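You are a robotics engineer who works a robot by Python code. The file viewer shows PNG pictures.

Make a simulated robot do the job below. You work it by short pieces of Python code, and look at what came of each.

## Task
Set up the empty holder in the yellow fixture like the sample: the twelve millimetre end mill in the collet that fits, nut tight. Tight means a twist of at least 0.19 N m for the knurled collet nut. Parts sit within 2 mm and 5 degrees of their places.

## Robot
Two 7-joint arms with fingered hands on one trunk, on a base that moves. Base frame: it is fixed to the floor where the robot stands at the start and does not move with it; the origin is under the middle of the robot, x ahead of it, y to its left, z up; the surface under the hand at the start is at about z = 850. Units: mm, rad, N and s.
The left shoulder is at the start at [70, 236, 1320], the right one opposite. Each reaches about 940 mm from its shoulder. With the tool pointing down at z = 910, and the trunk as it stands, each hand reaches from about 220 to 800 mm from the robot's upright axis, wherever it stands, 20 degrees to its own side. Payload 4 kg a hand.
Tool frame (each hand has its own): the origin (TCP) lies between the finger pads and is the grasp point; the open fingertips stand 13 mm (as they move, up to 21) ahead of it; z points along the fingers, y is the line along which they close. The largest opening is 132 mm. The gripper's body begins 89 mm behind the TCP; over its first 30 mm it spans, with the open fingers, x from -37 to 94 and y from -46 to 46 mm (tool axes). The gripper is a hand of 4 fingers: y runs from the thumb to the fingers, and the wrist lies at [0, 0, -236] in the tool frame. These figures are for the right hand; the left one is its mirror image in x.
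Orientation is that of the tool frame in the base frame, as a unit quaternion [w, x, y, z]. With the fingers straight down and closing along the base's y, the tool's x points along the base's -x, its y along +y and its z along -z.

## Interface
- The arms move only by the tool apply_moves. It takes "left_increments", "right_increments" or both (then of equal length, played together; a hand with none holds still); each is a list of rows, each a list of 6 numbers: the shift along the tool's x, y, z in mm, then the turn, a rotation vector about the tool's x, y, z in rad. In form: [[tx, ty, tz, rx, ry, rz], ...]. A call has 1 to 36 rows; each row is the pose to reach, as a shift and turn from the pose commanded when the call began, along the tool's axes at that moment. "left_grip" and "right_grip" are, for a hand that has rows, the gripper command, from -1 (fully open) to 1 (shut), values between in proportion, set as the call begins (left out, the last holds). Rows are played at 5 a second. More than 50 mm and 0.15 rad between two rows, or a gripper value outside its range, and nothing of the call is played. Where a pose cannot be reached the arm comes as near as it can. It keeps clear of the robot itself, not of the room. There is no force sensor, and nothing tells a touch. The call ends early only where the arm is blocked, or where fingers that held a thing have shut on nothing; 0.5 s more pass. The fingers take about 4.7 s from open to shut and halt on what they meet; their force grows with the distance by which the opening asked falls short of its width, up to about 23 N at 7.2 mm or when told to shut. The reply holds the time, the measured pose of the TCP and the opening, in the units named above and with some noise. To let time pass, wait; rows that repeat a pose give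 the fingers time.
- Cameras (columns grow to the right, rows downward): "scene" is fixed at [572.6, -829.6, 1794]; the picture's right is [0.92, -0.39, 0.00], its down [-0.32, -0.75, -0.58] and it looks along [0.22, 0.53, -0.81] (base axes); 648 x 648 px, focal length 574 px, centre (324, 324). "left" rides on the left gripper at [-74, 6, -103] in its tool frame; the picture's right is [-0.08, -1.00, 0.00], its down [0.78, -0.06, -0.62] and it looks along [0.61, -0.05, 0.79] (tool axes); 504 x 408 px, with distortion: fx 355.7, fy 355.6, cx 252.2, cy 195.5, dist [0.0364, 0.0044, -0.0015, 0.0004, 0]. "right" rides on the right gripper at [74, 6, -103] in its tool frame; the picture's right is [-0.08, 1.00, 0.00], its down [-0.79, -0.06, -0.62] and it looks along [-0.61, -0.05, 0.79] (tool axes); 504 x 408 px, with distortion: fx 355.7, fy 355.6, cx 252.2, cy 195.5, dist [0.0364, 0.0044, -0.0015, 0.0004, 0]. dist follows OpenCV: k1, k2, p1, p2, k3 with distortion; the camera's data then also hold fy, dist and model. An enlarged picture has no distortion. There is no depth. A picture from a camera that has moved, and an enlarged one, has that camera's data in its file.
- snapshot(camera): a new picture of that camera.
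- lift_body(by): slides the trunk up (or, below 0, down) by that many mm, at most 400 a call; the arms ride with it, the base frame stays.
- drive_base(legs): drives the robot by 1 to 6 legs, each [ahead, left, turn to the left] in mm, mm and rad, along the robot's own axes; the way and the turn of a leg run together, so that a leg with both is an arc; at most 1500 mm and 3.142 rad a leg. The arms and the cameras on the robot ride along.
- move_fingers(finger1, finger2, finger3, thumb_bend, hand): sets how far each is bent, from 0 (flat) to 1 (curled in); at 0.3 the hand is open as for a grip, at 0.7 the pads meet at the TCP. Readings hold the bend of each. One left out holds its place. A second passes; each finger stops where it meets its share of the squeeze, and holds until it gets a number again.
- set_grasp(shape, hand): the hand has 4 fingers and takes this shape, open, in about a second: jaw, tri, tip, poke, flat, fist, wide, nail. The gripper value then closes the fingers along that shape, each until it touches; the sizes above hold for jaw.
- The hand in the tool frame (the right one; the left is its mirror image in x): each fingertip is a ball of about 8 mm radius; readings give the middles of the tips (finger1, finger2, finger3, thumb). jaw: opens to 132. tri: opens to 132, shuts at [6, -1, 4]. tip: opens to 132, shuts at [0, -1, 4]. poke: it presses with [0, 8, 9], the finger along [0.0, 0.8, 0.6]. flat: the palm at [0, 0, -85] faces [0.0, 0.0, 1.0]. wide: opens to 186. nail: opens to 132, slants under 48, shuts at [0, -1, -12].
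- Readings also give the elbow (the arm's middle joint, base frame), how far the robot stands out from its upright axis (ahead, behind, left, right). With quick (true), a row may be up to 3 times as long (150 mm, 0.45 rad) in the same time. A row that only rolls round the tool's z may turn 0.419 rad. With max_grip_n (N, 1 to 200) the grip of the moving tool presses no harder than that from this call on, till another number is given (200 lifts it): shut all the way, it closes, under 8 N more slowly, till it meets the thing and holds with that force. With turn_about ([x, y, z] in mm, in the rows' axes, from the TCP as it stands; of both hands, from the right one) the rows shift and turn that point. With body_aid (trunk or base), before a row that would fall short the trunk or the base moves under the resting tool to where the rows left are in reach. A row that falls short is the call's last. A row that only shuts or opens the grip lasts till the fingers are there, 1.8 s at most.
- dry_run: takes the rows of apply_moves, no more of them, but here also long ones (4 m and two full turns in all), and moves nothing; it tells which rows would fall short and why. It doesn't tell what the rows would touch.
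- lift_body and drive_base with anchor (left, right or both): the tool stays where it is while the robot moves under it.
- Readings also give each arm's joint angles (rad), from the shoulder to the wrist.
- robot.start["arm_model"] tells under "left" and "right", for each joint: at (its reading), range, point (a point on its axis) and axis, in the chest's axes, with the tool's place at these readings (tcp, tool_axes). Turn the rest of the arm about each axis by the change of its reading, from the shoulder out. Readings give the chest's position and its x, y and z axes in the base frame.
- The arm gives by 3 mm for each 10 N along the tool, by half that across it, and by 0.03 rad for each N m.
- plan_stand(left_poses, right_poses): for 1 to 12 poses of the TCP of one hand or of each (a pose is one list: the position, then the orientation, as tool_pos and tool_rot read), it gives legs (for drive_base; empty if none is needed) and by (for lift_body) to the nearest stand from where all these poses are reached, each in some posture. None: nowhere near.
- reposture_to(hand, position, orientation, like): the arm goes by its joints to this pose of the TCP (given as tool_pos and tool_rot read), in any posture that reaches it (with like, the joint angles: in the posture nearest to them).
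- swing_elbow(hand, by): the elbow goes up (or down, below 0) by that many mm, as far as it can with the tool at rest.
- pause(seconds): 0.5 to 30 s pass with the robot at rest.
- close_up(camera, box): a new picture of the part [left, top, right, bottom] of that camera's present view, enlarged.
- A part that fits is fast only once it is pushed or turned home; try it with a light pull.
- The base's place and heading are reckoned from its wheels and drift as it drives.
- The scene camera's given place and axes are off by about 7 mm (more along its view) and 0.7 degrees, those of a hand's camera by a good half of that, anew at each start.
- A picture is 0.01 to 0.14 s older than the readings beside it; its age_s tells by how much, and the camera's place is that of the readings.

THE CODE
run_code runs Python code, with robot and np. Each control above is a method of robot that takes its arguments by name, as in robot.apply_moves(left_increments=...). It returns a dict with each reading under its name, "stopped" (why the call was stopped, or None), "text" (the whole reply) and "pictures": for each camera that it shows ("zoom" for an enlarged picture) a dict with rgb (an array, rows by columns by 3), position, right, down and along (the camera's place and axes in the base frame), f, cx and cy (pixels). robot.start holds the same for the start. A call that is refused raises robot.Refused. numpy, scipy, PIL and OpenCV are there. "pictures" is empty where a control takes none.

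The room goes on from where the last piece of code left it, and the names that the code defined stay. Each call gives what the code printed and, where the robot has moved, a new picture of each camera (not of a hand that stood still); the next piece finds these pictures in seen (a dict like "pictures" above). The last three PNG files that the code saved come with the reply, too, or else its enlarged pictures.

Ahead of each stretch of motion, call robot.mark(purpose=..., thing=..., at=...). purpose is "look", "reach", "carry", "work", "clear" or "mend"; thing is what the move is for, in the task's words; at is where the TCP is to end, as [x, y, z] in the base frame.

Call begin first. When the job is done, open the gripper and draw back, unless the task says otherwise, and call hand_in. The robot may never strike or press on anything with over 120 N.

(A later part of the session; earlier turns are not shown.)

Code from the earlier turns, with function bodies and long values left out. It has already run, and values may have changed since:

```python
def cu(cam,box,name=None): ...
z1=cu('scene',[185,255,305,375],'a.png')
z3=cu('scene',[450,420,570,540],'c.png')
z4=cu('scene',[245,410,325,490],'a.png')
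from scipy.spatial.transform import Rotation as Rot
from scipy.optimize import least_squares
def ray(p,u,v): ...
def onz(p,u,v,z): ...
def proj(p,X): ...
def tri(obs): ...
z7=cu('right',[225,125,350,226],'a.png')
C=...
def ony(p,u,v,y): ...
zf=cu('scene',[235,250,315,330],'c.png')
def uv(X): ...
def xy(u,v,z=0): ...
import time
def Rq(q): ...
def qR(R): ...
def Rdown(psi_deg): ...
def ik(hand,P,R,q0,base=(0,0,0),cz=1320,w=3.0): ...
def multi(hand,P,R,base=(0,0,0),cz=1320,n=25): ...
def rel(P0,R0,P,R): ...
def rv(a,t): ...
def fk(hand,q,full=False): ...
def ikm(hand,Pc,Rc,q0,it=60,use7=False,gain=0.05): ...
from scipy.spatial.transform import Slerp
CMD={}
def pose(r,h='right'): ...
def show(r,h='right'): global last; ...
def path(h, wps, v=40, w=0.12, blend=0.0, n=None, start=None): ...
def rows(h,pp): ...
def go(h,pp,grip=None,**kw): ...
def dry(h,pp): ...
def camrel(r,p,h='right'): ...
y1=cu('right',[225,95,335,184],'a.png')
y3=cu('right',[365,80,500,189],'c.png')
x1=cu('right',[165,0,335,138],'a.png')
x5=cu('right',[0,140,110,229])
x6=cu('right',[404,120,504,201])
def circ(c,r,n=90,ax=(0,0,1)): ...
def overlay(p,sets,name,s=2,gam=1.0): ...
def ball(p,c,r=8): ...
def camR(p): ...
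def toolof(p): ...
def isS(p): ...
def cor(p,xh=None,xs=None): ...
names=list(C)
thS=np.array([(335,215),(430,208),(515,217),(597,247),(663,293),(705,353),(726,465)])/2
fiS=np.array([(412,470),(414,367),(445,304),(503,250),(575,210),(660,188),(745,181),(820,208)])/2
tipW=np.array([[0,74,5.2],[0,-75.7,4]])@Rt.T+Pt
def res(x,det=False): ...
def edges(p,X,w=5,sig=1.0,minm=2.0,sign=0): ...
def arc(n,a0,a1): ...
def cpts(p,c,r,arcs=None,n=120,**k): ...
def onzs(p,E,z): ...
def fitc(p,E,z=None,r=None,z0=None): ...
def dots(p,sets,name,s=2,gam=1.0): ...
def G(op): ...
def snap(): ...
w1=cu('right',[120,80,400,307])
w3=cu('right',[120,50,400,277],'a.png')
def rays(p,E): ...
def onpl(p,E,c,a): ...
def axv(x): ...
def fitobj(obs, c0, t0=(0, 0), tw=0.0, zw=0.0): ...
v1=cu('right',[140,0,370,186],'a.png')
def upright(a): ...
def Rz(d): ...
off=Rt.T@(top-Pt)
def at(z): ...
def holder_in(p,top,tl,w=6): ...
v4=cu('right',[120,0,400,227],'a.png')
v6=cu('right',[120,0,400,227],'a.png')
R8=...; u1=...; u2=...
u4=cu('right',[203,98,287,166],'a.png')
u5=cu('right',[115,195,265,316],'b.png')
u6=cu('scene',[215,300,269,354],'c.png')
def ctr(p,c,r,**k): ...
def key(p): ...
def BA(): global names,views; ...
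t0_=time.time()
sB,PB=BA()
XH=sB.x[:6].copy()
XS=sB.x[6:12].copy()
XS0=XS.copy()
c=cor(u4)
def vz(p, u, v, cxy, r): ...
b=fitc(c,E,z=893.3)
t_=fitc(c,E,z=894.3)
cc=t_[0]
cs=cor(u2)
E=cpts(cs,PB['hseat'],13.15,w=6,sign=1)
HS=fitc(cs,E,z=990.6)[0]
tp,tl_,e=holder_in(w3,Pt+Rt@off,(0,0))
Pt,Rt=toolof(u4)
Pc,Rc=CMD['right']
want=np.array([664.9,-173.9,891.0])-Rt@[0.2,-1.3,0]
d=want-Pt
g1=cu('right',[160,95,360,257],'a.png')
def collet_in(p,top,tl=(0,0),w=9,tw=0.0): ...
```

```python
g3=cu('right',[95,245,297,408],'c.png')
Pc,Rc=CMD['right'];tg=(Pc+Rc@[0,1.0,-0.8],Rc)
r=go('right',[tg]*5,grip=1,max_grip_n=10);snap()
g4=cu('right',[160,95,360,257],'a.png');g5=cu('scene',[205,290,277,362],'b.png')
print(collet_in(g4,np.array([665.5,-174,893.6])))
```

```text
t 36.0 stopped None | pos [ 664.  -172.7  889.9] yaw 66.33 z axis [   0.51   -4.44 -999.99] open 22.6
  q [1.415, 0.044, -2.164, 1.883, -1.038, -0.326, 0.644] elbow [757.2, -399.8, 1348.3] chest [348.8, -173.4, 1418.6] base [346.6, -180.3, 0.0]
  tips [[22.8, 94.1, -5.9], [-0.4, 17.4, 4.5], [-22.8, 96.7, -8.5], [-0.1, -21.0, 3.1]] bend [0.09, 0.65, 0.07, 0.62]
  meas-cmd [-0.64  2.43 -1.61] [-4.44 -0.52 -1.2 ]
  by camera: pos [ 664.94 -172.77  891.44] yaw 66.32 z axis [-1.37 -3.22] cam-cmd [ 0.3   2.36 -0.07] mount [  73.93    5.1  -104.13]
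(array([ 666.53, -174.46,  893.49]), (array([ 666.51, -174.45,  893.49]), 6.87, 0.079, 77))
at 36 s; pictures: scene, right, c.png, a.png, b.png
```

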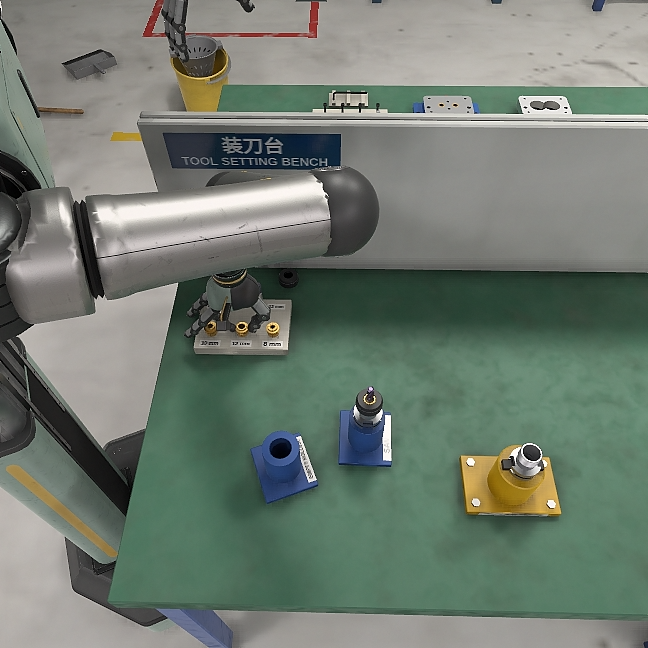

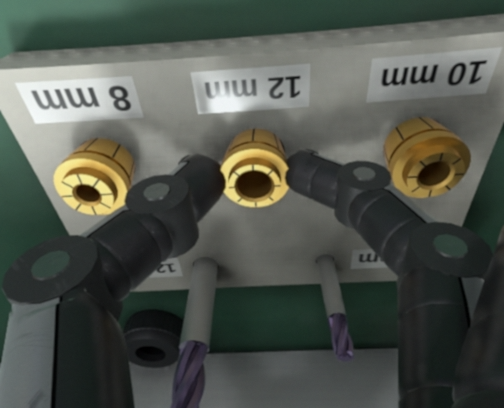

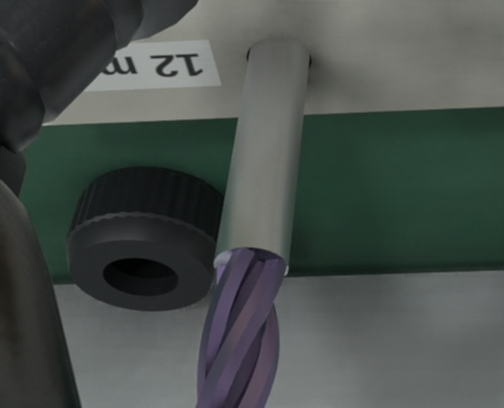

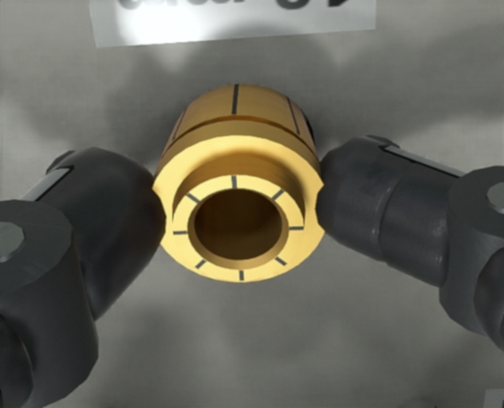

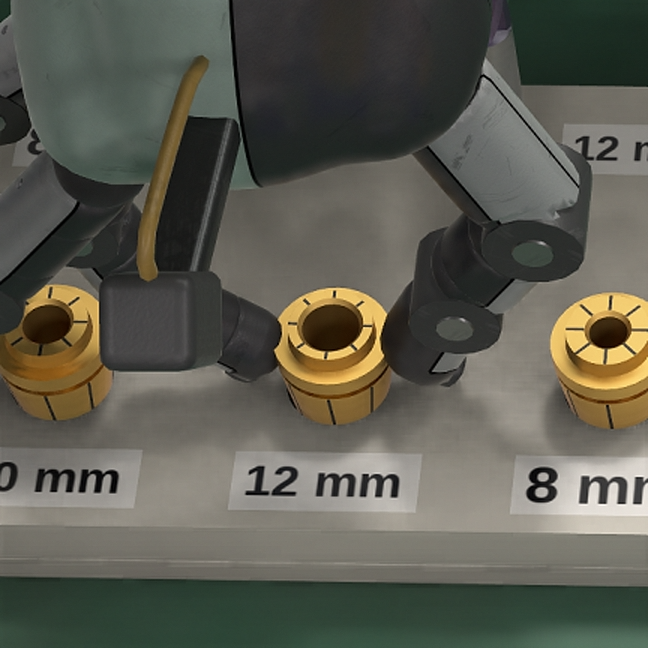

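```python
def vpath(wps,v0=6,blend=20,w=0.13,acc=12,h='right',start=None):
    # wps: (P,R,vmax on the way to it); speeds in mm a row
    P0,R0=start or CMD[h];Ps=np.array([P0]+[np.array(k[0],float) for k in wps]);Rs=[R0]+[k[1] for k in wps]
    L=[max(np.linalg.norm(Ps[i+1]-Ps[i]),np.linalg.norm(Rot.from_matrix(Rs[i].T@Rs[i+1]).as_rotvec())*wps[i][2]/w,1e-3) for i in range(len(wps))]
    S=np.r_[0,np.cumsum(L)];sl=Slerp(S,Rot.from_matrix(np.array(Rs)))
    s=np.linspace(0,S[-1],3000);ds=s[1];vm=np.array([wps[min(np.searchsorted(S,k,'right')-1,len(wps)-1)][2] for k in s],float);vm[0]=vm[-1]=0.5
    for i in range(1,len(s)): vm[i]=min(vm[i],np.sqrt(vm[i-1]**2+2*acc*ds))
    for i in range(len(s)-2,-1,-1): vm[i]=min(vm[i],np.sqrt(vm[i+1]**2+2*acc*ds))
    T=np.r_[0,np.cumsum(ds/(0.5*(vm[1:]+vm[:-1])))];n=int(np.ceil(T[-1]));out=[]
    for t in np.linspace(0,T[-1],n+1)[1:]:
        k=min(np.interp(t,T,s),S[-1]);b=min(blend,k*0.5,(S[-1]-k)*0.5);kk=np.linspace(k-b,k+b,21)
        out.append((np.array([np.interp(kk,S,Ps[:,j]).mean() for j in range(3)]),sl(k).as_matrix()))
    return out
robot.mark(purpose='carry',thing='12 mm collet',at=[979,-629,1002])
Pc,Rc=CMD['right'];Rf=Rdown(-24);end=np.array([HS[0],HS[1],1032])-Rf@[0.9,-2.1,0]-[0,2,1]
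pp=vpath([(Pc+[0,0,32],Rc,10),(Pc+[15,-25,110],Rdown(58),40),([790,-350,1080],Rdown(28),42),(end+[-25,36,40],Rdown(-20),42),(end,Rf,18)],blend=30);print(len(pp))
r=go('right',pp);snap()
h1=cu('right',[140,40,380,234],'a.png');h2=cu('scene',[490,400,580,490],'b.png');h3=cu('right',[194,120,314,217],'c.png')
```

```text
23
t 41.1 stopped None | pos [ 981.4 -627.2 1033.7] yaw -24.01 z axis [   5.45   -3.2  -999.98] open 21.5
  q [1.667, 0.695, -2.133, 0.934, -1.192, 0.347, 0.707] elbow [698.7, -615.4, 1429.5] chest [348.6, -176.5, 1419.9] base [346.6, -180.3, 0.0]
  tips [[23.6, 78.6, 3.0], [-0.4, 17.4, 4.5], [-23.7, 79.8, 3.6], [-0.1, -21.0, 3.1]] bend [0.26, 0.65, 0.25, 0.63]
  meas-cmd [0.9  2.12 2.7 ] [-3.2  -5.45 -0.23]
  by camera: pos [ 980.69 -627.07 1032.22] yaw -24.06 z axis [ 2.53 -1.58] cam-cmd [0.18 2.24 1.22] mount [  74.57    6.06 -101.38]
at 41 s; pictures: scene, right, a.png, b.png, c.png
```

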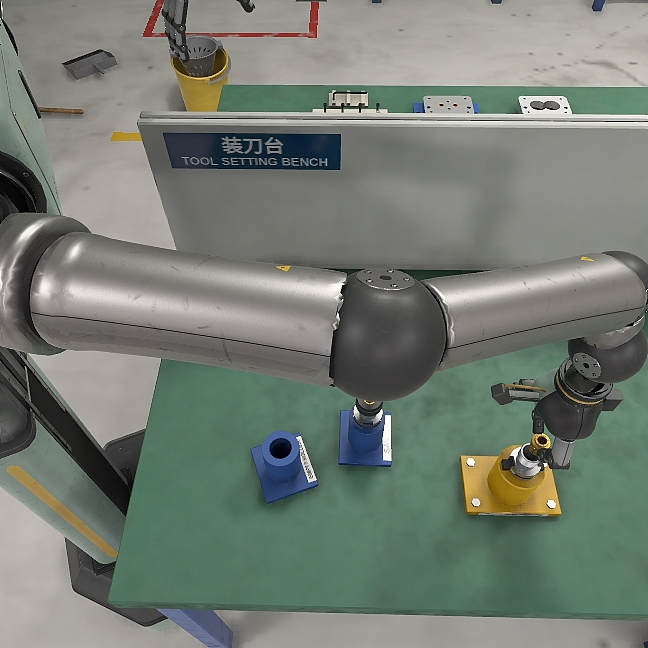

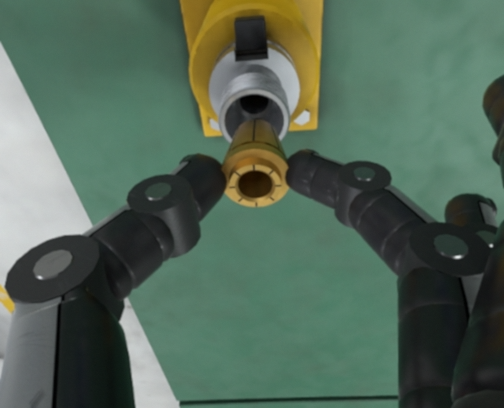

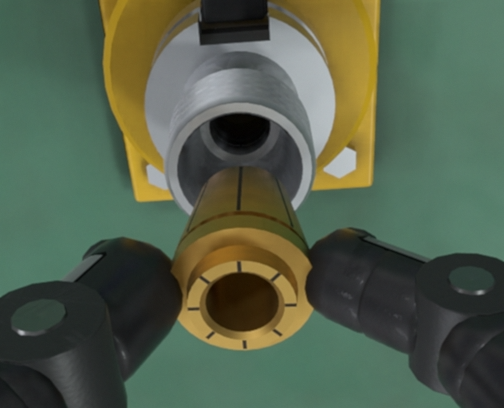

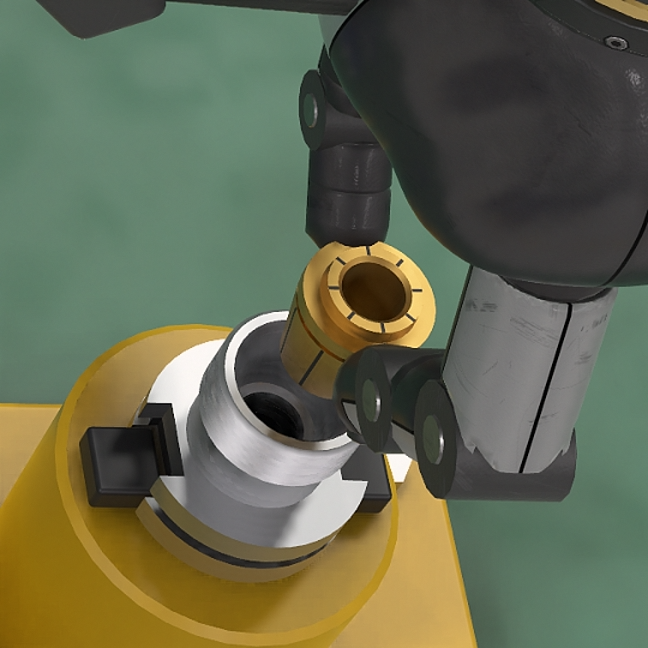

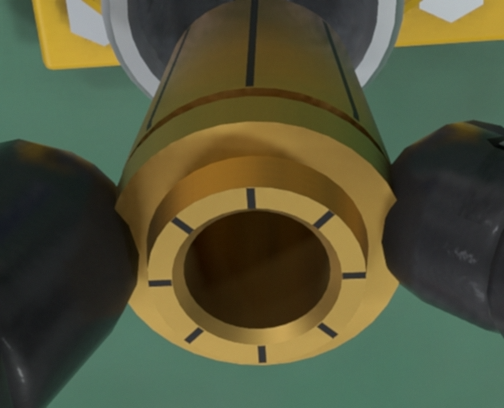

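```python
def getE(c,ctr_,r_,a=(0,0,1),w=3,sg=0,ar=None,n=120,minm=2.0,sig=1.0):
    E=edges(c,circ(ctr_,r_,n,a),w=w,sign=sg,minm=minm,sig=sig);m=~np.isnan(E[:,0])
    if ar: m&=np.any([arc(n,*k) for k in ar],0)
    return E[m]
def shift(p,d): c=cor(p);c['position']=c['position']+d;return c
c=cor(h1);tp=HS.copy()
for w in (7,3):
    obs=[(c,getE(c,tp,13.15,w=w,sg=1,ar=[(30,280)]),0,13.15),(c,getE(c,tp-[0,0,32],23,w=w,ar=[(40,125),(190,270)]),-32,23)]
    tp,_,e=fitobj(obs,tp,(0,0),tw=1);print('holder by hand',tp,e)
dH=HS-tp;print(dH)
c=shift(h3,dH);cs=cor(h2);c1=shift(h1,dH)
ct,rr=tri([(c,256,276),(cs,376,291)]);print(ct,rr);tl=np.zeros(2)
for w in (6,3):
    a=axv(tl)
    obs=[(c,getE(c,ct,6.95,a,w=w,sg=1),0,6.95),(c,getE(c,ct,9.05,a,w=w,sg=-1),0,9.05),(c,getE(c,ct-4.5*a,12.6,a,w=w+2,sg=-1,ar=[(100,215)]),-4.5,12.6),(cs,getE(cs,ct-1*a,6.05,a,w=3,sg=1,ar=[(-50,100)]),-1,6.05)]
    ct,tl,e=fitobj(obs,ct,tl);print(ct,tl,e)
a=axv(tl);M=[circ(ct+h*a,r_,60,a) for h,r_ in [(0,6.95),(0,9.05),(-4.5,12.6),(-9,12.6),(-34,9.1)]]+[circ(HS,13.15)]
overlay(c1,M,'a.png');overlay(cs,M,'b.png')
Pt,Rt=toolof(h3);print('in tool',Rt.T@(ct-dH-Pt))
```

```text
holder by hand [ 978.44 -627.89  990.86] 0.05595799555035619
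holder by hand [ 978.45 -627.9   990.84] 0.05778035477659671
[ 0.38 -0.97 -0.24]
[ 981.02 -629.72 1033.74] [0.13619806474560334, 0.1361980647454187]
[ 980.8  -629.58 1034.45] [-32.47  -6.64] 0.057969938167779844
[ 980.76 -629.56 1034.54] [-38.62 -11.09] 0.05920908618500409
in tool [-0.35 -1.51 -2.56]
at 41 s; pictures: a.png, b.png
```

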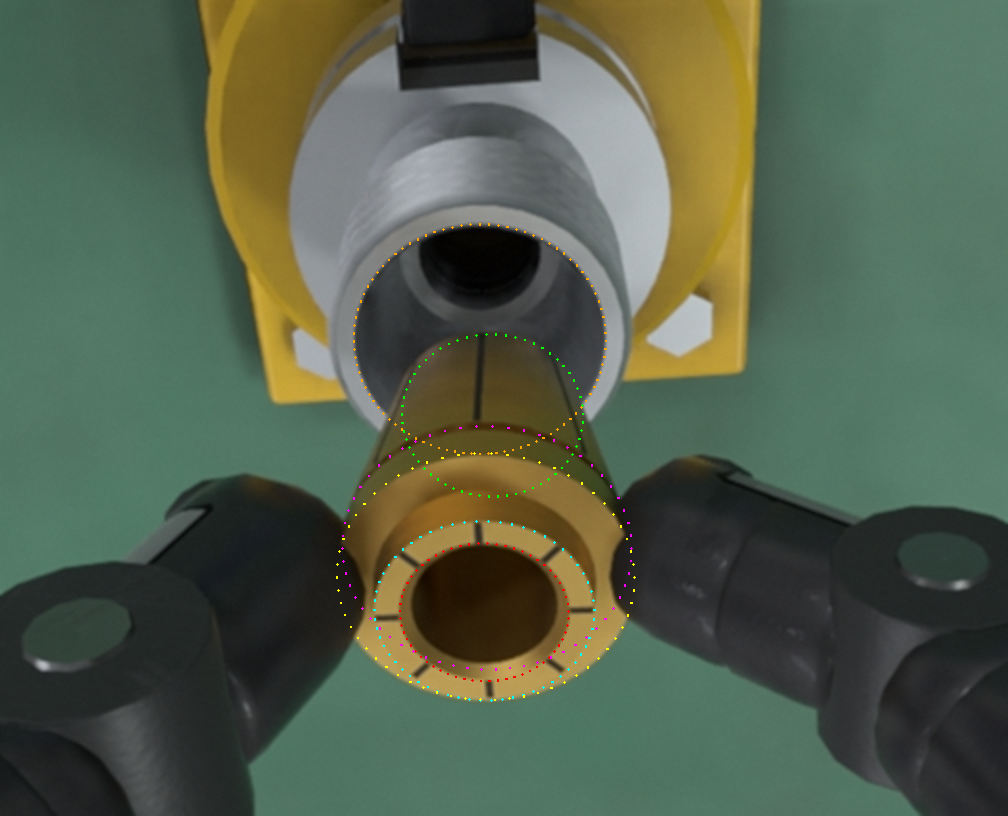

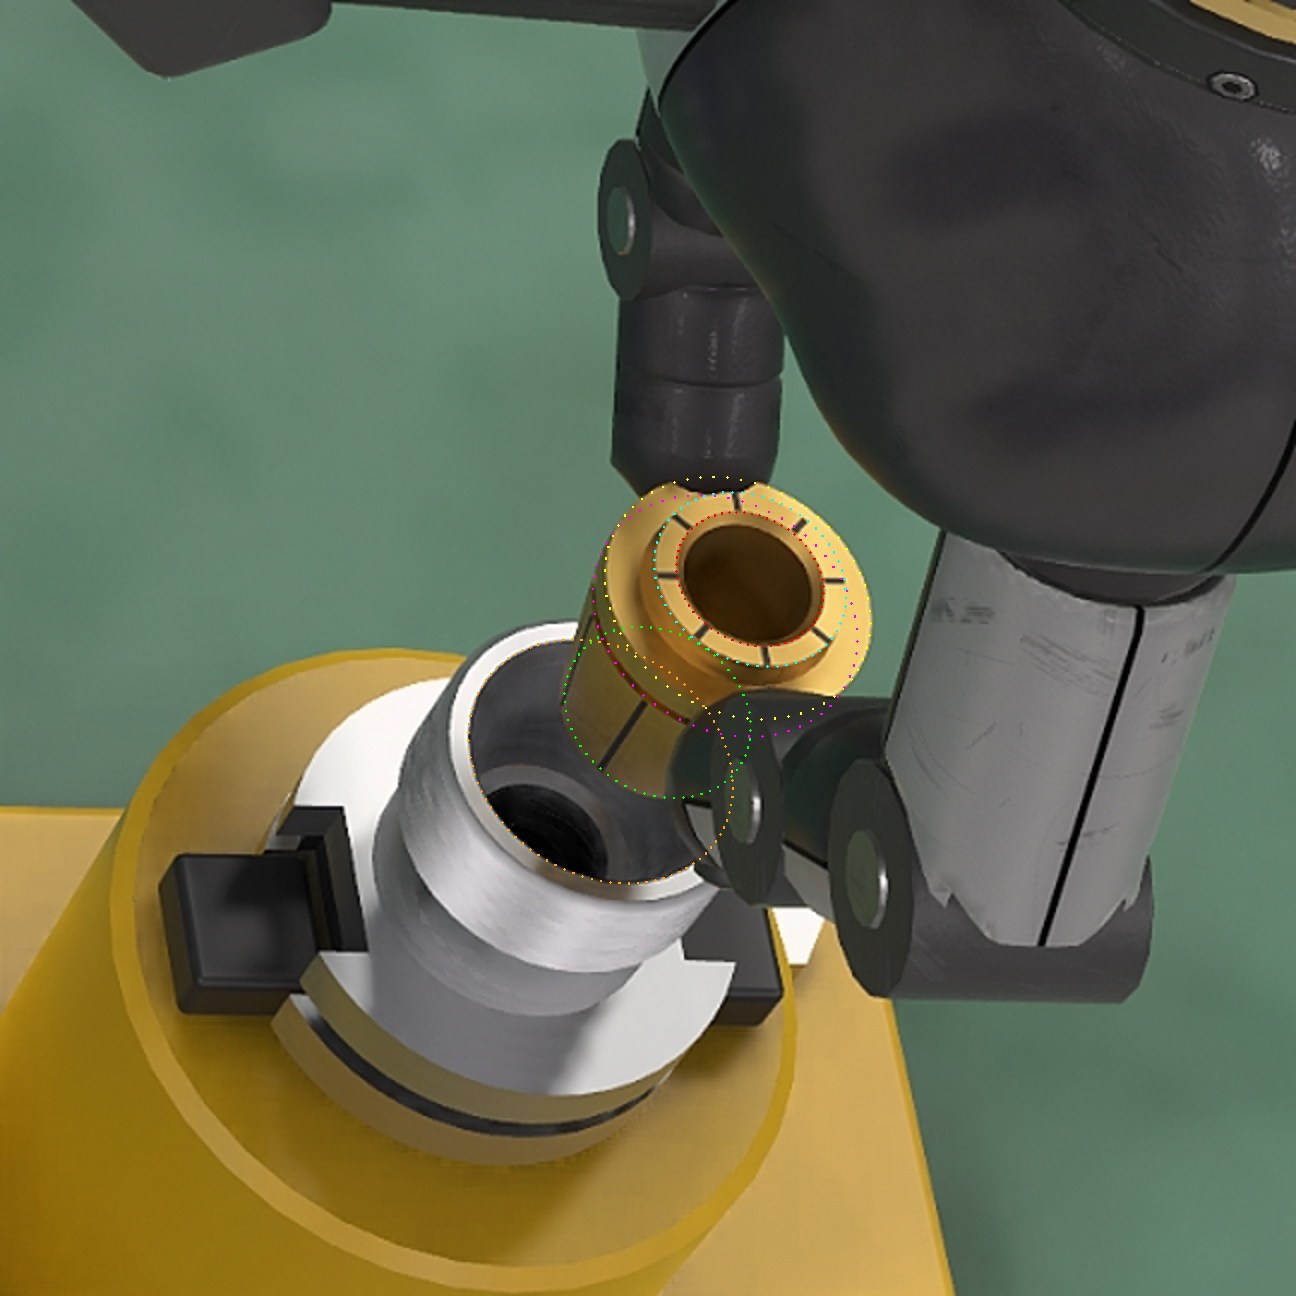

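```python
def place(objP,objA,toolP,toP,yaw=0):
    # command that takes a held thing's point objP (axis objA) to toP, upright
    Pc,Rc=CMD['right'];D=Rz(yaw)@upright(objA)
    return Pc+(toP-D@(objP-toolP))-toolP,D@Rc
A1=place(ct,a,Pt+dH,HS+[0,0,36]);A2=place(ct,a,Pt+dH,HS+[0,0,13.5])
r=go('right',vpath([(*A1,7),(*A2,7)],blend=3,acc=5));snap()
h4=cu('right',[160,80,360,242],'a.png');h5=cu('scene',[490,410,580,500],'b.png')
def reg(p,ar1=[(30,280)],use_top=True):
    c=cor(p);tp=HS-dH
    for w in (7,3):
        obs=[(c,getE(c,tp-[0,0,32],23,w=w,ar=[(40,125),(190,270)]),-32,23),(c,getE(c,tp-[0,0,52],34.2,w=min(w,5),ar=[(50,135),(180,260)]),-52,34.2)]
        if use_top: obs.append((c,getE(c,tp,13.15,w=w,sg=1,ar=ar1),0,13.15))
        tp,_,e=fitobj([o for o in obs if len(o[1])],tp,(0,0),tw=1)
    print('holder by hand',tp,e,[len(o[1]) for o in obs]);return HS-tp
h6=cu('right',[140,10,380,204]);dH=reg(h6,use_top=False)
```

```text
t 42.6 stopped None | pos [ 979.1 -626.6 1002.6] yaw -23.92 z axis [ -33.49  -13.35 -999.35] open 20.9
  q [1.592, 0.623, -2.157, 0.815, -1.178, 0.389, 0.679] elbow [711.0, -593.6, 1408.9] chest [349.0, -176.1, 1419.9] base [346.6, -180.3, 0.0]
  tips [[23.4, 77.5, 4.1], [0.4, 17.8, 4.7], [-23.7, 79.8, 3.6], [0.1, -20.1, 2.6]] bend [0.27, 0.64, 0.25, 0.63]
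  meas-cmd [0.63 2.05 2.07] [-2.21 -5.08  1.79]
  by camera: pos [ 980.31 -627.39 1001.59] yaw -23.84 z axis [-36.3  -11.02] cam-cmd [1.84 1.27 1.06] mount [  72.4     5.79 -101.89]
holder by hand [ 979.4  -628.4   991.12] 0.04852852903905891 [55, 53]
at 43 s; pictures: scene, right, a.png, b.png
```

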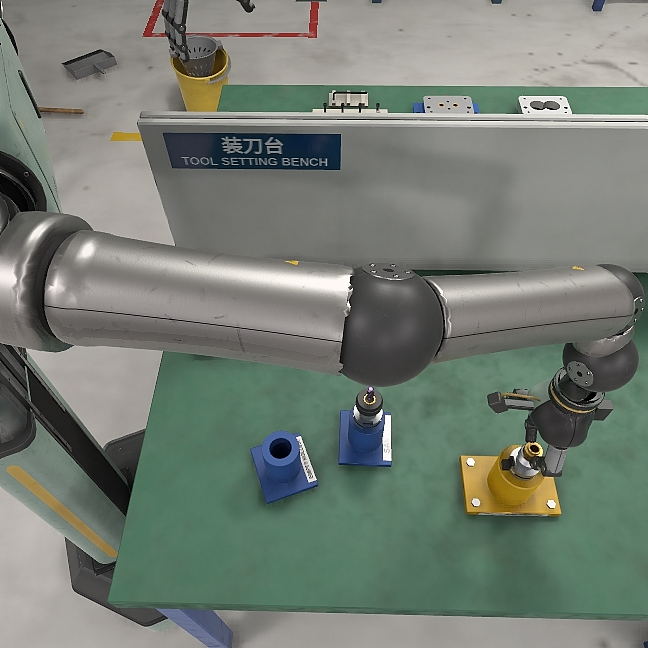

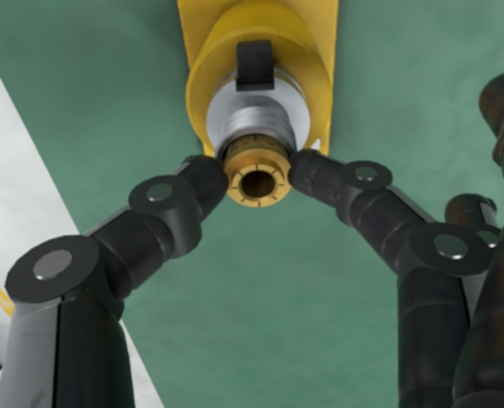

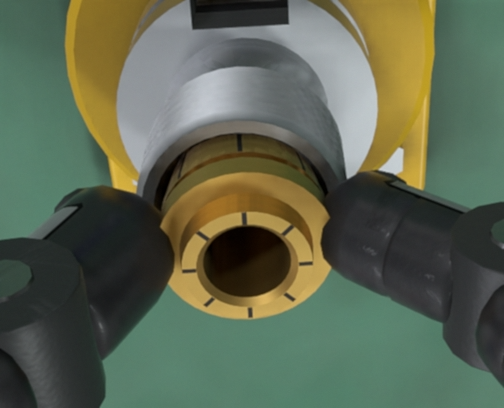

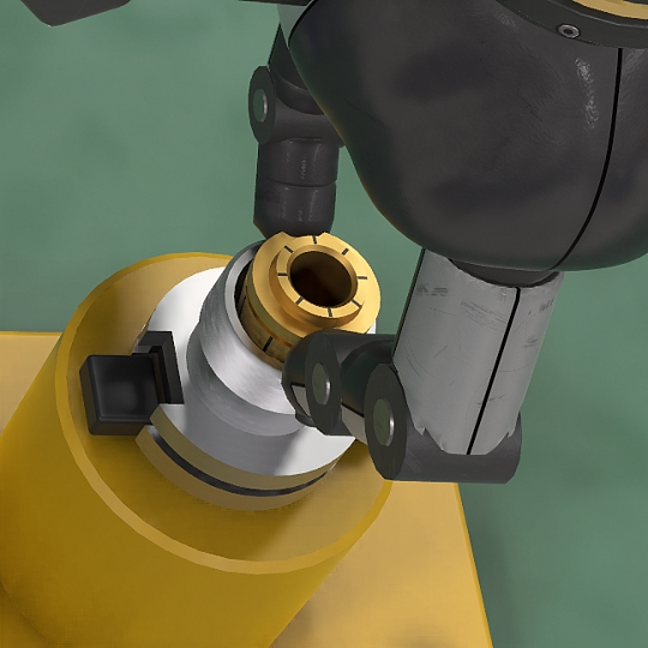

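```python
robot.mark(purpose='clear',thing='12 mm collet',at=[979,-629,1050])
r=go('right',[CMD['right']],grip=G(38));snap()
h6=cu('right',[140,10,380,204]);dH=reg(h6,use_top=False)
h7=cu('right',[194,115,314,212],'a.png');h8=cu('scene',[490,410,580,500],'b.png')
def colfit(c,cs,ct,tl=(0,0),ws=(10,5,3)):
    for w in ws:
        a=axv(tl)
        obs=[(c,getE(c,ct-a,6.05,a,w=w,sg=1,ar=[(-110,60)]),-1,6.05),(c,getE(c,ct,6.95,a,w=w,sg=1,ar=[(100,215)] if w>5 else None),0,6.95),(c,getE(c,ct,9.05,a,w=w,sg=-1,ar=[(70,245)]),0,9.05),(c,getE(c,ct-4.5*a,12.6,a,w=w+2,sg=-1,ar=[(100,215)]),-4.5,12.6)]
        if cs is not None: obs.append((cs,getE(cs,ct-1*a,6.05,a,w=min(w,5),sg=1,ar=[(-50,100)]),-1,6.05))
        ct,tl,e=fitobj([o for o in obs if len(o[1])],ct,tl,tw=0.02 if w>5 else 0)
    print('collet',ct-HS,tl,e);return ct,tl
c=shift(h7,dH);cs=cor(h8);ct,tl=colfit(c,cs,HS+[0,0,10]);a=axv(tl)
overlay(c,[circ(ct+h*a,r_,60,a) for h,r_ in [(0,6.95),(0,9.05),(-4.5,12.6),(-9,12.6)]]+[circ(HS,13.15)],'a.png')
```

```text
t 44.6 stopped None | pos [ 977.9 -627.7 1001.8] yaw -24.03 z axis [ -31.96  -15.69 -999.37] open 39.3
  q [1.592, 0.627, -2.154, 0.824, -1.18, 0.382, 0.684] elbow [713.9, -593.9, 1407.9] chest [348.8, -176.3, 1419.9] base [346.6, -180.3, 0.0]
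  tips [[23.7, 102.7, -11.9], [-0.9, 26.9, 4.7], [-22.0, 102.0, -11.4], [0.5, -28.9, 4.8]] bend [0.0, 0.58, 0.02, 0.59]
  meas-cmd [-0.57  0.95  1.27] [-4.62 -6.64 -0.11]
  by camera: pos [ 977.85 -626.71 1000.94] yaw -23.99 z axis [-35.16 -15.52] cam-cmd [-0.63  1.94  0.4 ] mount [  74.33    7.16 -101.97]
holder by hand [ 978.02 -628.4   990.86] 0.053647059027916555 [55, 56]
collet [-0.27 -0.6  10.97] [-5.02 -7.  ] 0.05442652074940213
at 45 s; pictures: scene, right, b.png, a.png
```

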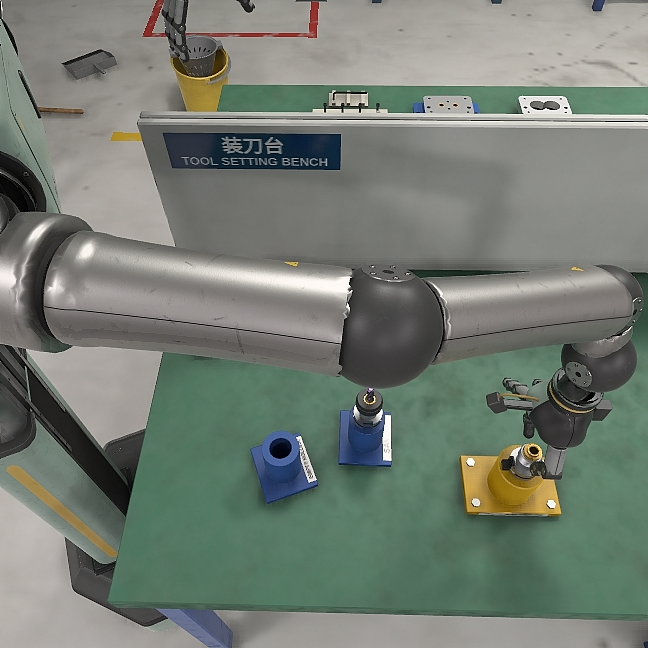

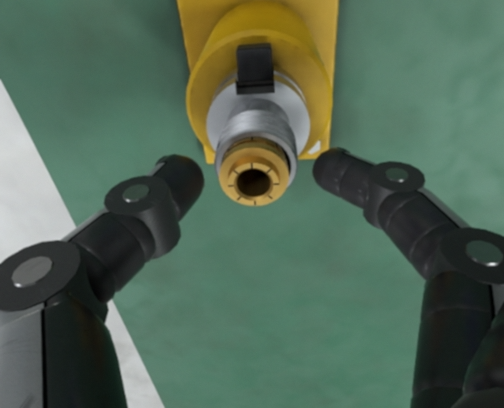

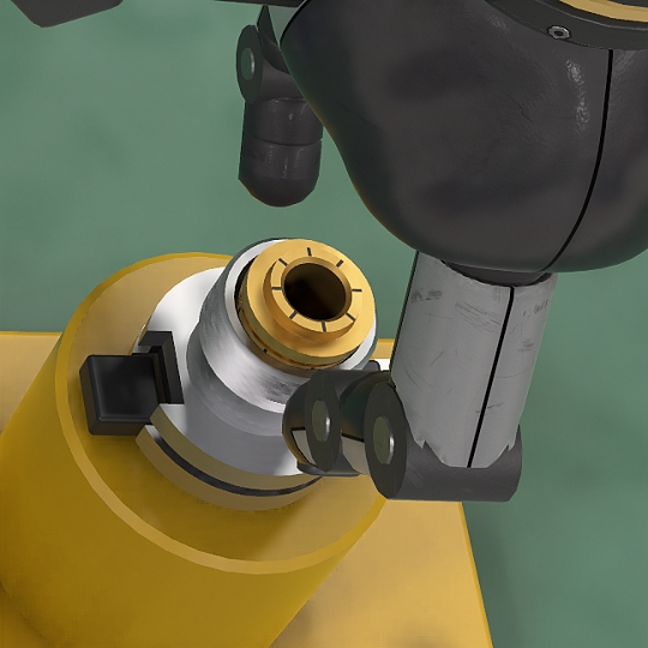

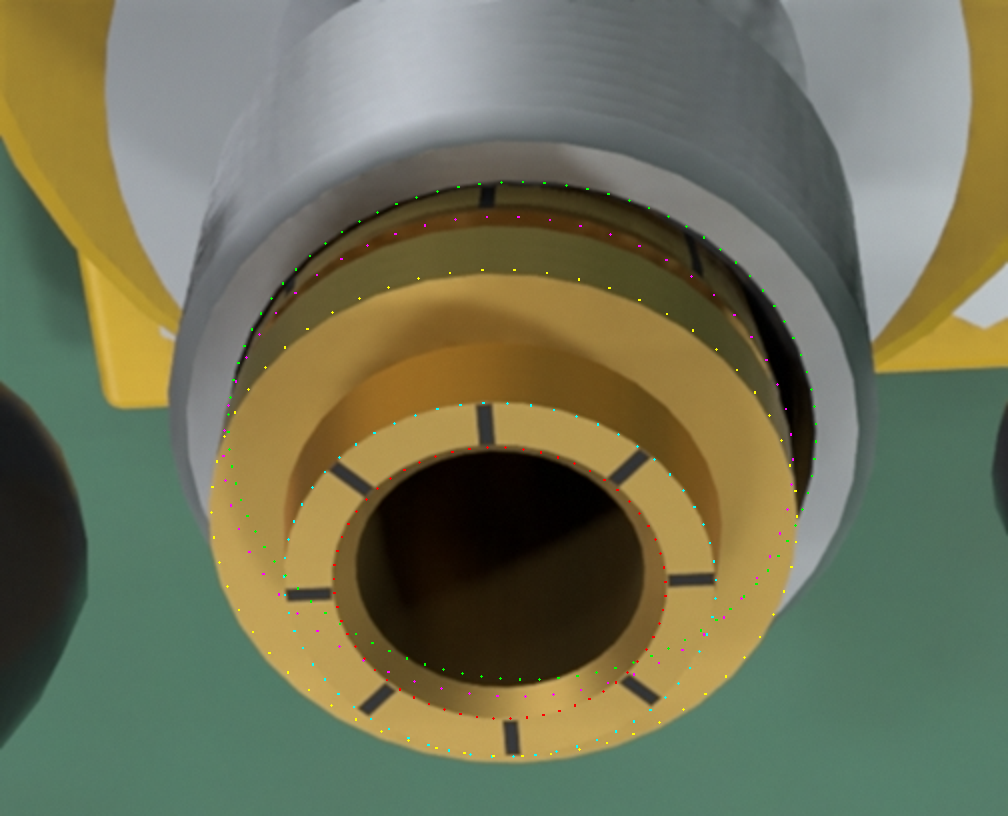

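```python
CT=ct.copy()
for p,pts in [(u5,[(281,63),(348,67)]),(g3,[(246,57),(312,62)]),(zf,[(183,461),(237,455)])]:
    b=onzs(cor(p),pts,872);print(b.mean(0),np.linalg.norm(b[0]-b[1]))
print('flute start',tri([(cor(u5),289,237),(cor(g3),252,267),(cor(zf),194,347)]))
MT=PB['mtip'];print(MT)
Pc,Rc=CMD['right'];Rm=Rdown(66.4);bias=np.array([-0.3,1.8,0])
gm=np.array([MT[0]+0.6,MT[1],927.5])-Rm@[0.2,-1.5,0]-bias
pp=vpath([(Pc+[0,0,35],Rdown(-24),25),(Pc+[-35,55,75],Rdown(-15),42),([830,-340,1075],Rdown(35),42),(gm+[8,-20,75],Rm,42),(gm+[0,0,32],Rm,25),(gm,Rm,12)],blend=25);print(len(pp))
t=robot.dry_run(right_increments=rows('right',pp))['text'];print(t)
if t.startswith('every'):
    robot.mark(purpose='reach',thing='12 mm end mill',at=list(gm))
    r=go('right',pp,grip=G(32));snap()
    m1=cu('right',[140,40,380,234],'a.png');m2=cu('scene',[215,255,305,345],'b.png');m3=cu('scene',[490,410,580,500],'c.png')
```

```text
[ 718.7  -126.62  872.  ] 13.223527203080975
[ 719.54 -126.6   872.  ] 13.353681862680816
[ 717.89 -127.79  872.  ] 13.412567022056562
flute start (array([ 718.09, -128.07,  916.87]), [0.6715471648524042, 0.2299306952074872, 0.5272285707180859])
[ 717.65 -127.92  942.47]
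23
every row is in reach
right fingertips at the last pose, as now bent (base frame): [[614.0, -107.0, 938.0], [693.0, -116.0, 922.0], [634.0, -65.0, 938.0], [745.0, -139.0, 923.0]]
t 50.4 stopped None | pos [ 717.6 -126.8  926.4] yaw 66.43 z axis [   3.29   -5.02 -999.98] open 32.3
  q [1.497, -0.042, -2.089, 1.728, -1.077, -0.157, 0.595] elbow [758.6, -369.4, 1379.2] chest [348.6, -175.2, 1420.2] base [346.6, -180.3, 0.0]
  tips [[22.5, 98.1, -7.6], [0.1, 23.9, 5.0], [-22.9, 101.6, -11.2], [-0.1, -25.0, 2.6]] bend [0.04, 0.61, 0.01, 0.6]
  meas-cmd [ 0.35  2.14 -1.1 ] [-5.02 -3.28  0.47]
  by camera: pos [ 717.51 -126.59  926.73] yaw 66.38 z axis [ 1.91 -6.74] cam-cmd [ 0.26  2.34 -0.77] mount [  73.83    6.37 -103.09]
at 50 s; pictures: scene, right, a.png, b.png, c.png
```

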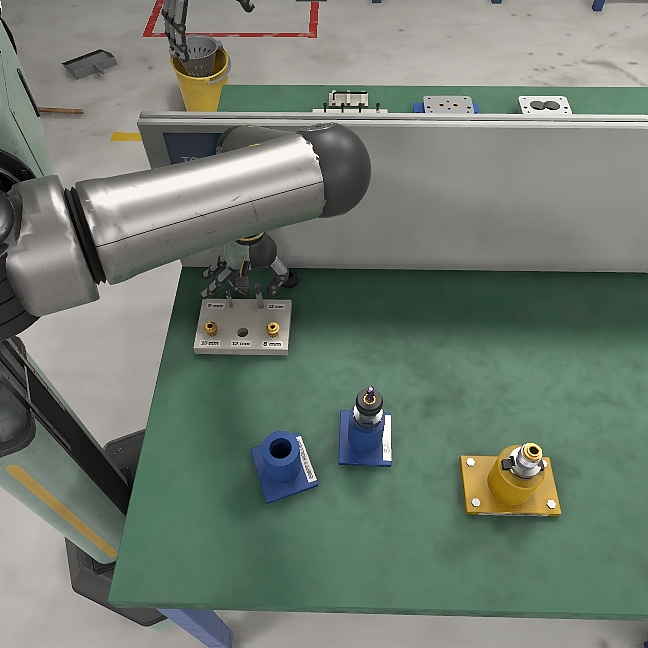

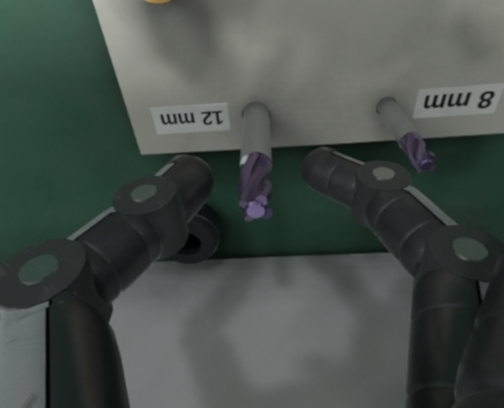

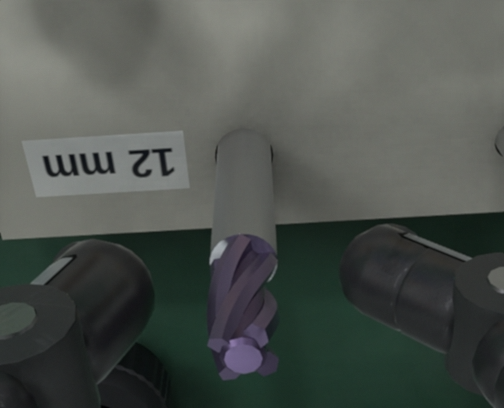

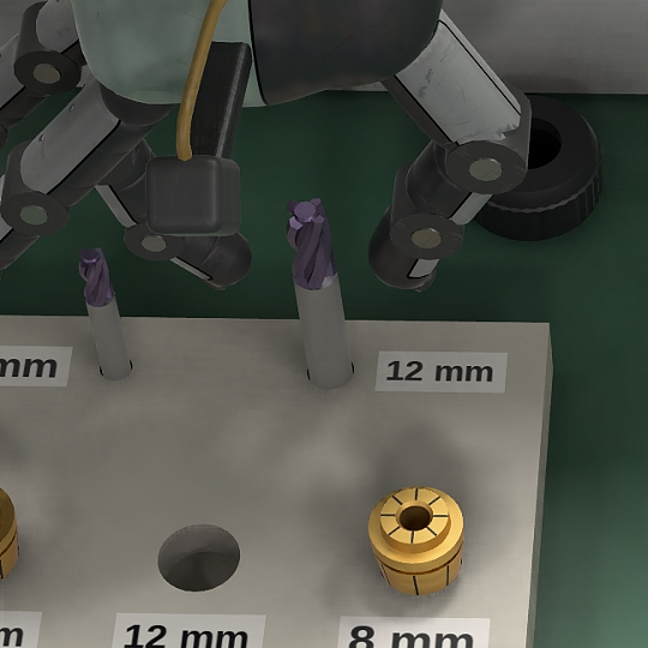

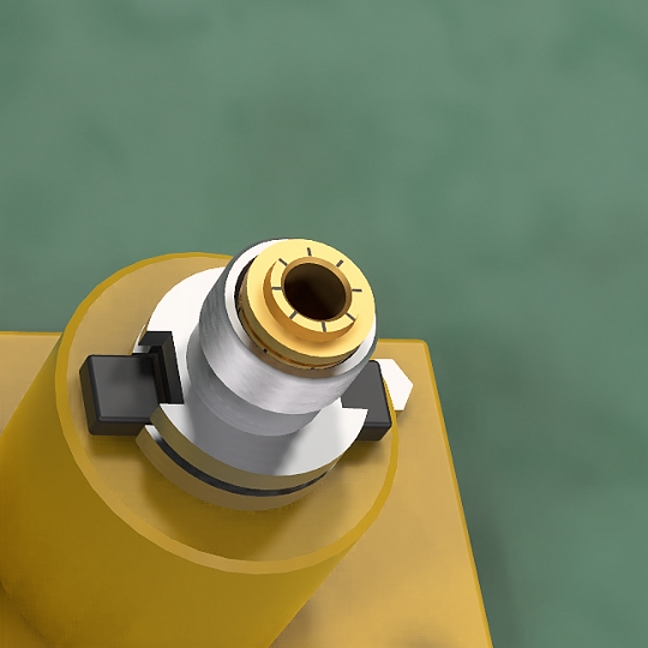

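```python
c=cor(m1);Pt,Rt=toolof(m1)
b=onzs(c,[(214.5,155),(273,153)],872);print('hole',b.mean(0),np.linalg.norm(b[0]-b[1]),Rt.T@(b.mean(0)-Pt))
for z in [941.5,942.5,943.5]:
    t_=onz(c,243,356,z);print('tip',t_,Rt.T@(t_-Pt))
print(tri([(c,243,356),(cor(u5),267,371),(cor(zf),180,277)]))
m4=cu('right',[180,120,350,258])
c4=cor(m4);T=np.array([[0.1,23.9,5.0],[-0.1,-25.0,2.6]])@Rt.T+Pt
t_=onz(c,243,356,942.5);a=(t_-b.mean(0));a/=np.linalg.norm(a)
overlay(c4,[ball(c4,T[0],8.3),ball(c4,T[1],8.8),circ(t_,6,40,a),circ(t_-26*a,6,40,a),circ(t_,3,40,a)],'a.png',gam=0.7)
m5=cu('right',[130,180,400,398],'b.png')
```

```text
hole [ 718.63 -127.01  872.  ] 13.147734595463586 [-0.37 -0.95 54.73]
tip [ 718.95 -126.71  941.5 ] [ -0.39  -1.44 -14.77]
tip [ 718.56 -127.47  942.5 ] [  0.46  -1.39 -15.76]
tip [ 718.17 -128.22  943.5 ] [  1.32  -1.33 -16.76]
(array([ 717.6 , -128.66,  943.9 ]), [0.38784326305647543, 0.31472278560669714, 0.3684314913568185])
at 50 s; pictures: a.png, b.png
```

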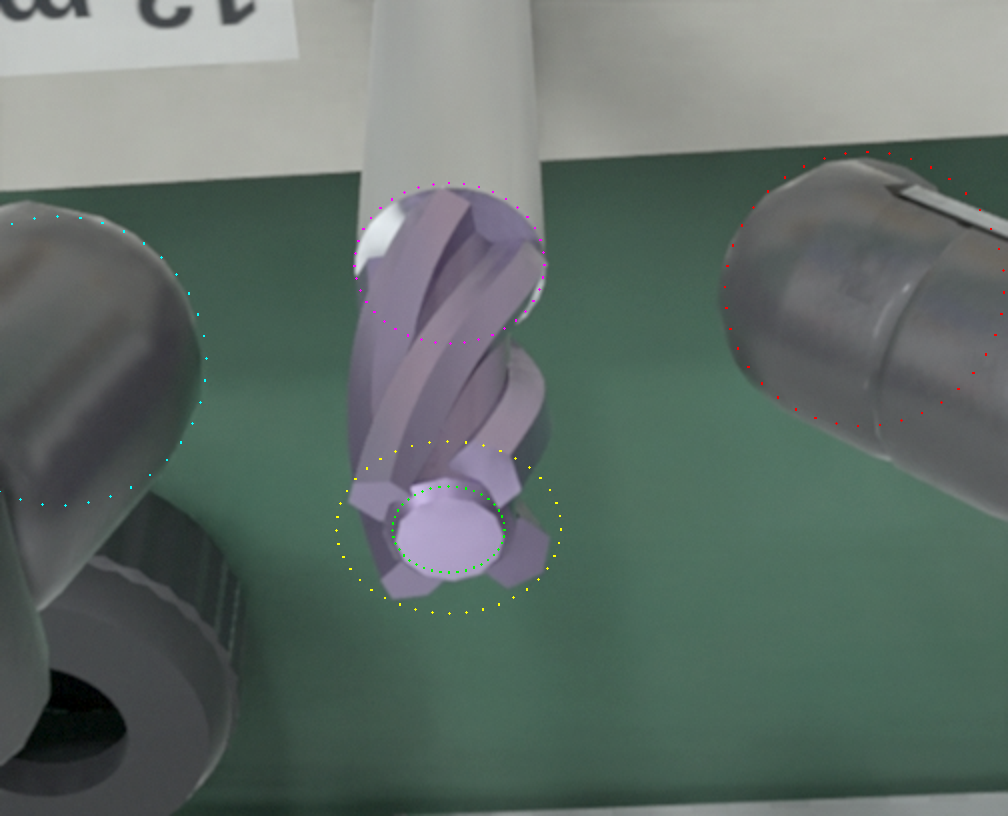

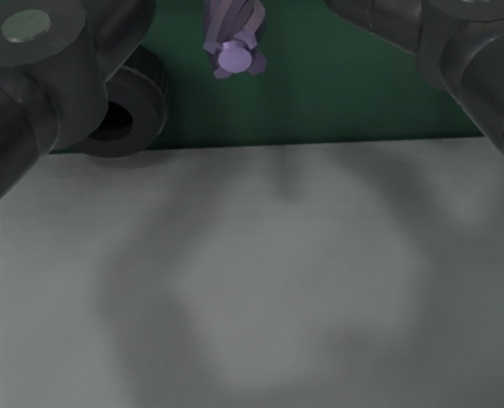

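```python
r=go('right',[CMD['right']],grip=1,max_grip_n=12);snap()
m6=cu('right',[140,40,380,234],'a.png');m7=cu('scene',[215,255,305,345],'b.png')
```

```text
t 52.3 stopped None | pos [ 717.5 -126.6  926.2] yaw 66.33 z axis [   4.38   -6.7  -999.97] open 5.9
  q [1.497, -0.042, -2.089, 1.728, -1.077, -0.157, 0.595] elbow [758.6, -369.4, 1379.2] chest [348.5, -175.1, 1420.2] base [346.6, -180.3, 0.0]
  tips [[23.1, 90.5, -1.7], [-0.6, 11.2, 5.0], [-22.8, 89.5, -2.2], [0.0, -13.3, 3.8]] bend [0.14, 0.68, 0.15, 0.68]
  meas-cmd [ 0.25  2.34 -1.3 ] [-6.69 -4.38 -1.2 ]
  by camera: pos [ 717.4  -126.39  926.63] yaw 66.36 z axis [ 1.65 -6.61] cam-cmd [ 0.15  2.55 -0.87] mount [  73.95    6.07 -103.12]
at 52 s; pictures: scene, right, a.png, b.png
```

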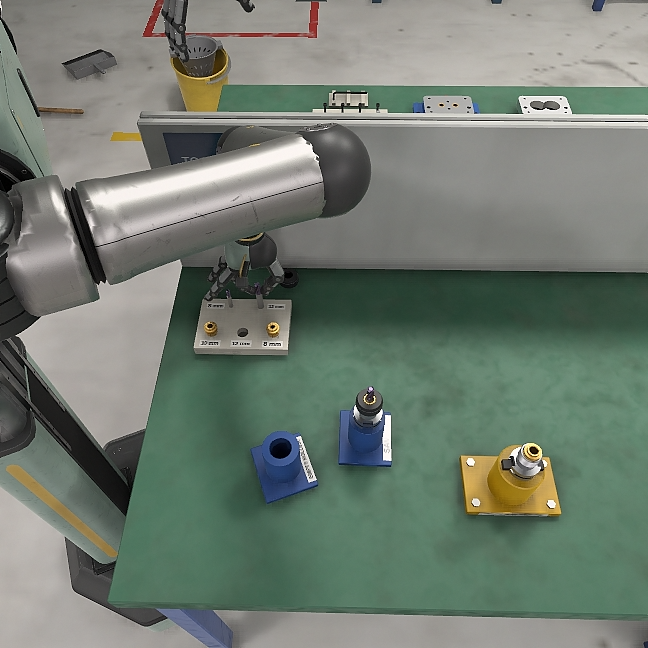

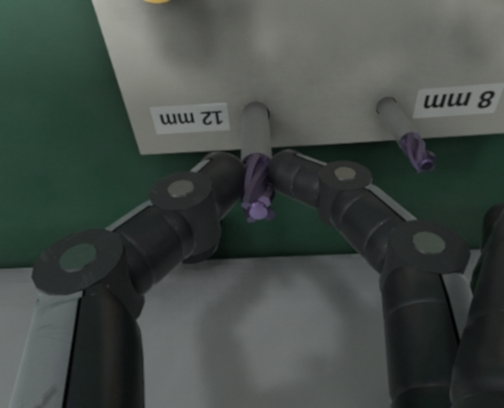

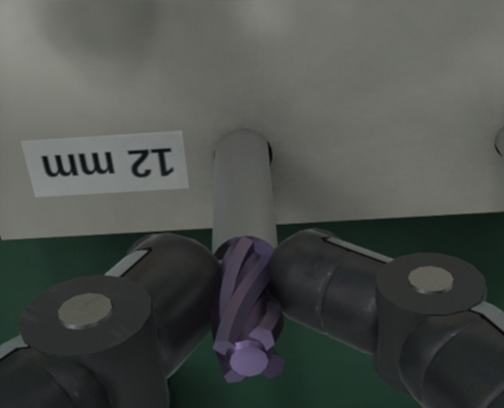

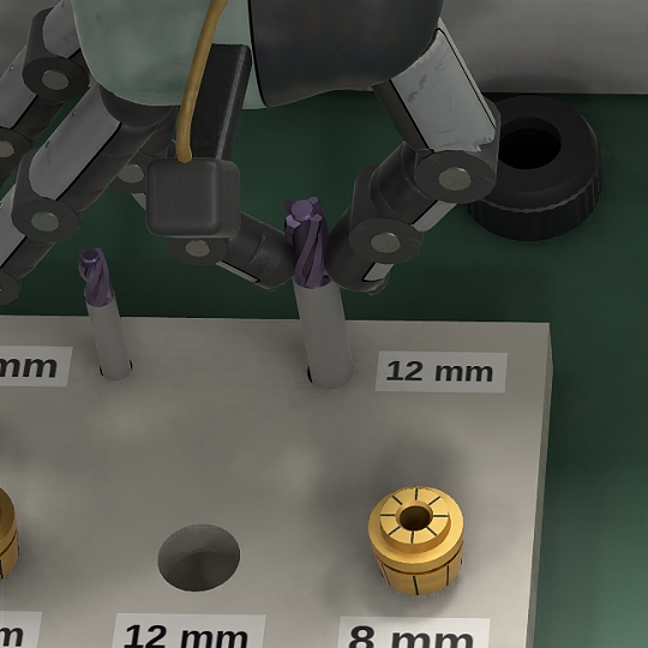

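```python
robot.mark(purpose='carry',thing='12 mm end mill',at=[979,-629,1018])
Pc,Rc=CMD['right'];end=np.array([CT[0],CT[1],1083])-Rf@[0.2,-0.8,0]-[0.6,1.3,1]
pp=vpath([(Pc+[0,0,32],Rc,9),(Pc+[12,-25,105],Rdown(58),40),([835,-350,1100],Rdown(24),42),(end+[-22,42,22],Rdown(-20),42),(end,Rf,16)],blend=30);print(len(pp))
r=go('right',pp);snap()
n1=cu('right',[115,5,395,232],'a.png');n2=cu('scene',[500,385,608,493],'b.png');n3=cu('right',[205,50,305,131],'c.png')
```

```text
24
t 58.4 stopped None | pos [ 979.2 -627.8 1082.8] yaw -24.01 z axis [   3.08   -4.75 -999.98] open 6.3
  q [1.784, 0.714, -2.169, 0.997, -1.26, 0.375, 0.714] elbow [691.6, -617.4, 1461.3] chest [348.5, -176.2, 1419.5] base [346.6, -180.3, 0.0]
  tips [[22.2, 80.5, 3.4], [-0.6, 11.2, 5.0], [-23.1, 78.0, 2.8], [0.7, -12.5, 2.1]] bend [0.23, 0.68, 0.26, 0.68]
  meas-cmd [0.74 2.31 0.8 ] [-4.74 -3.08 -0.23]
  by camera: pos [ 977.12 -628.29 1082.51] yaw -23.84 z axis [ 1.51 -0.23] cam-cmd [-1.34  1.83  0.51] mount [  75.59    4.33 -102.57]
at 58 s; pictures: scene, right, a.png, b.png, c.png
```

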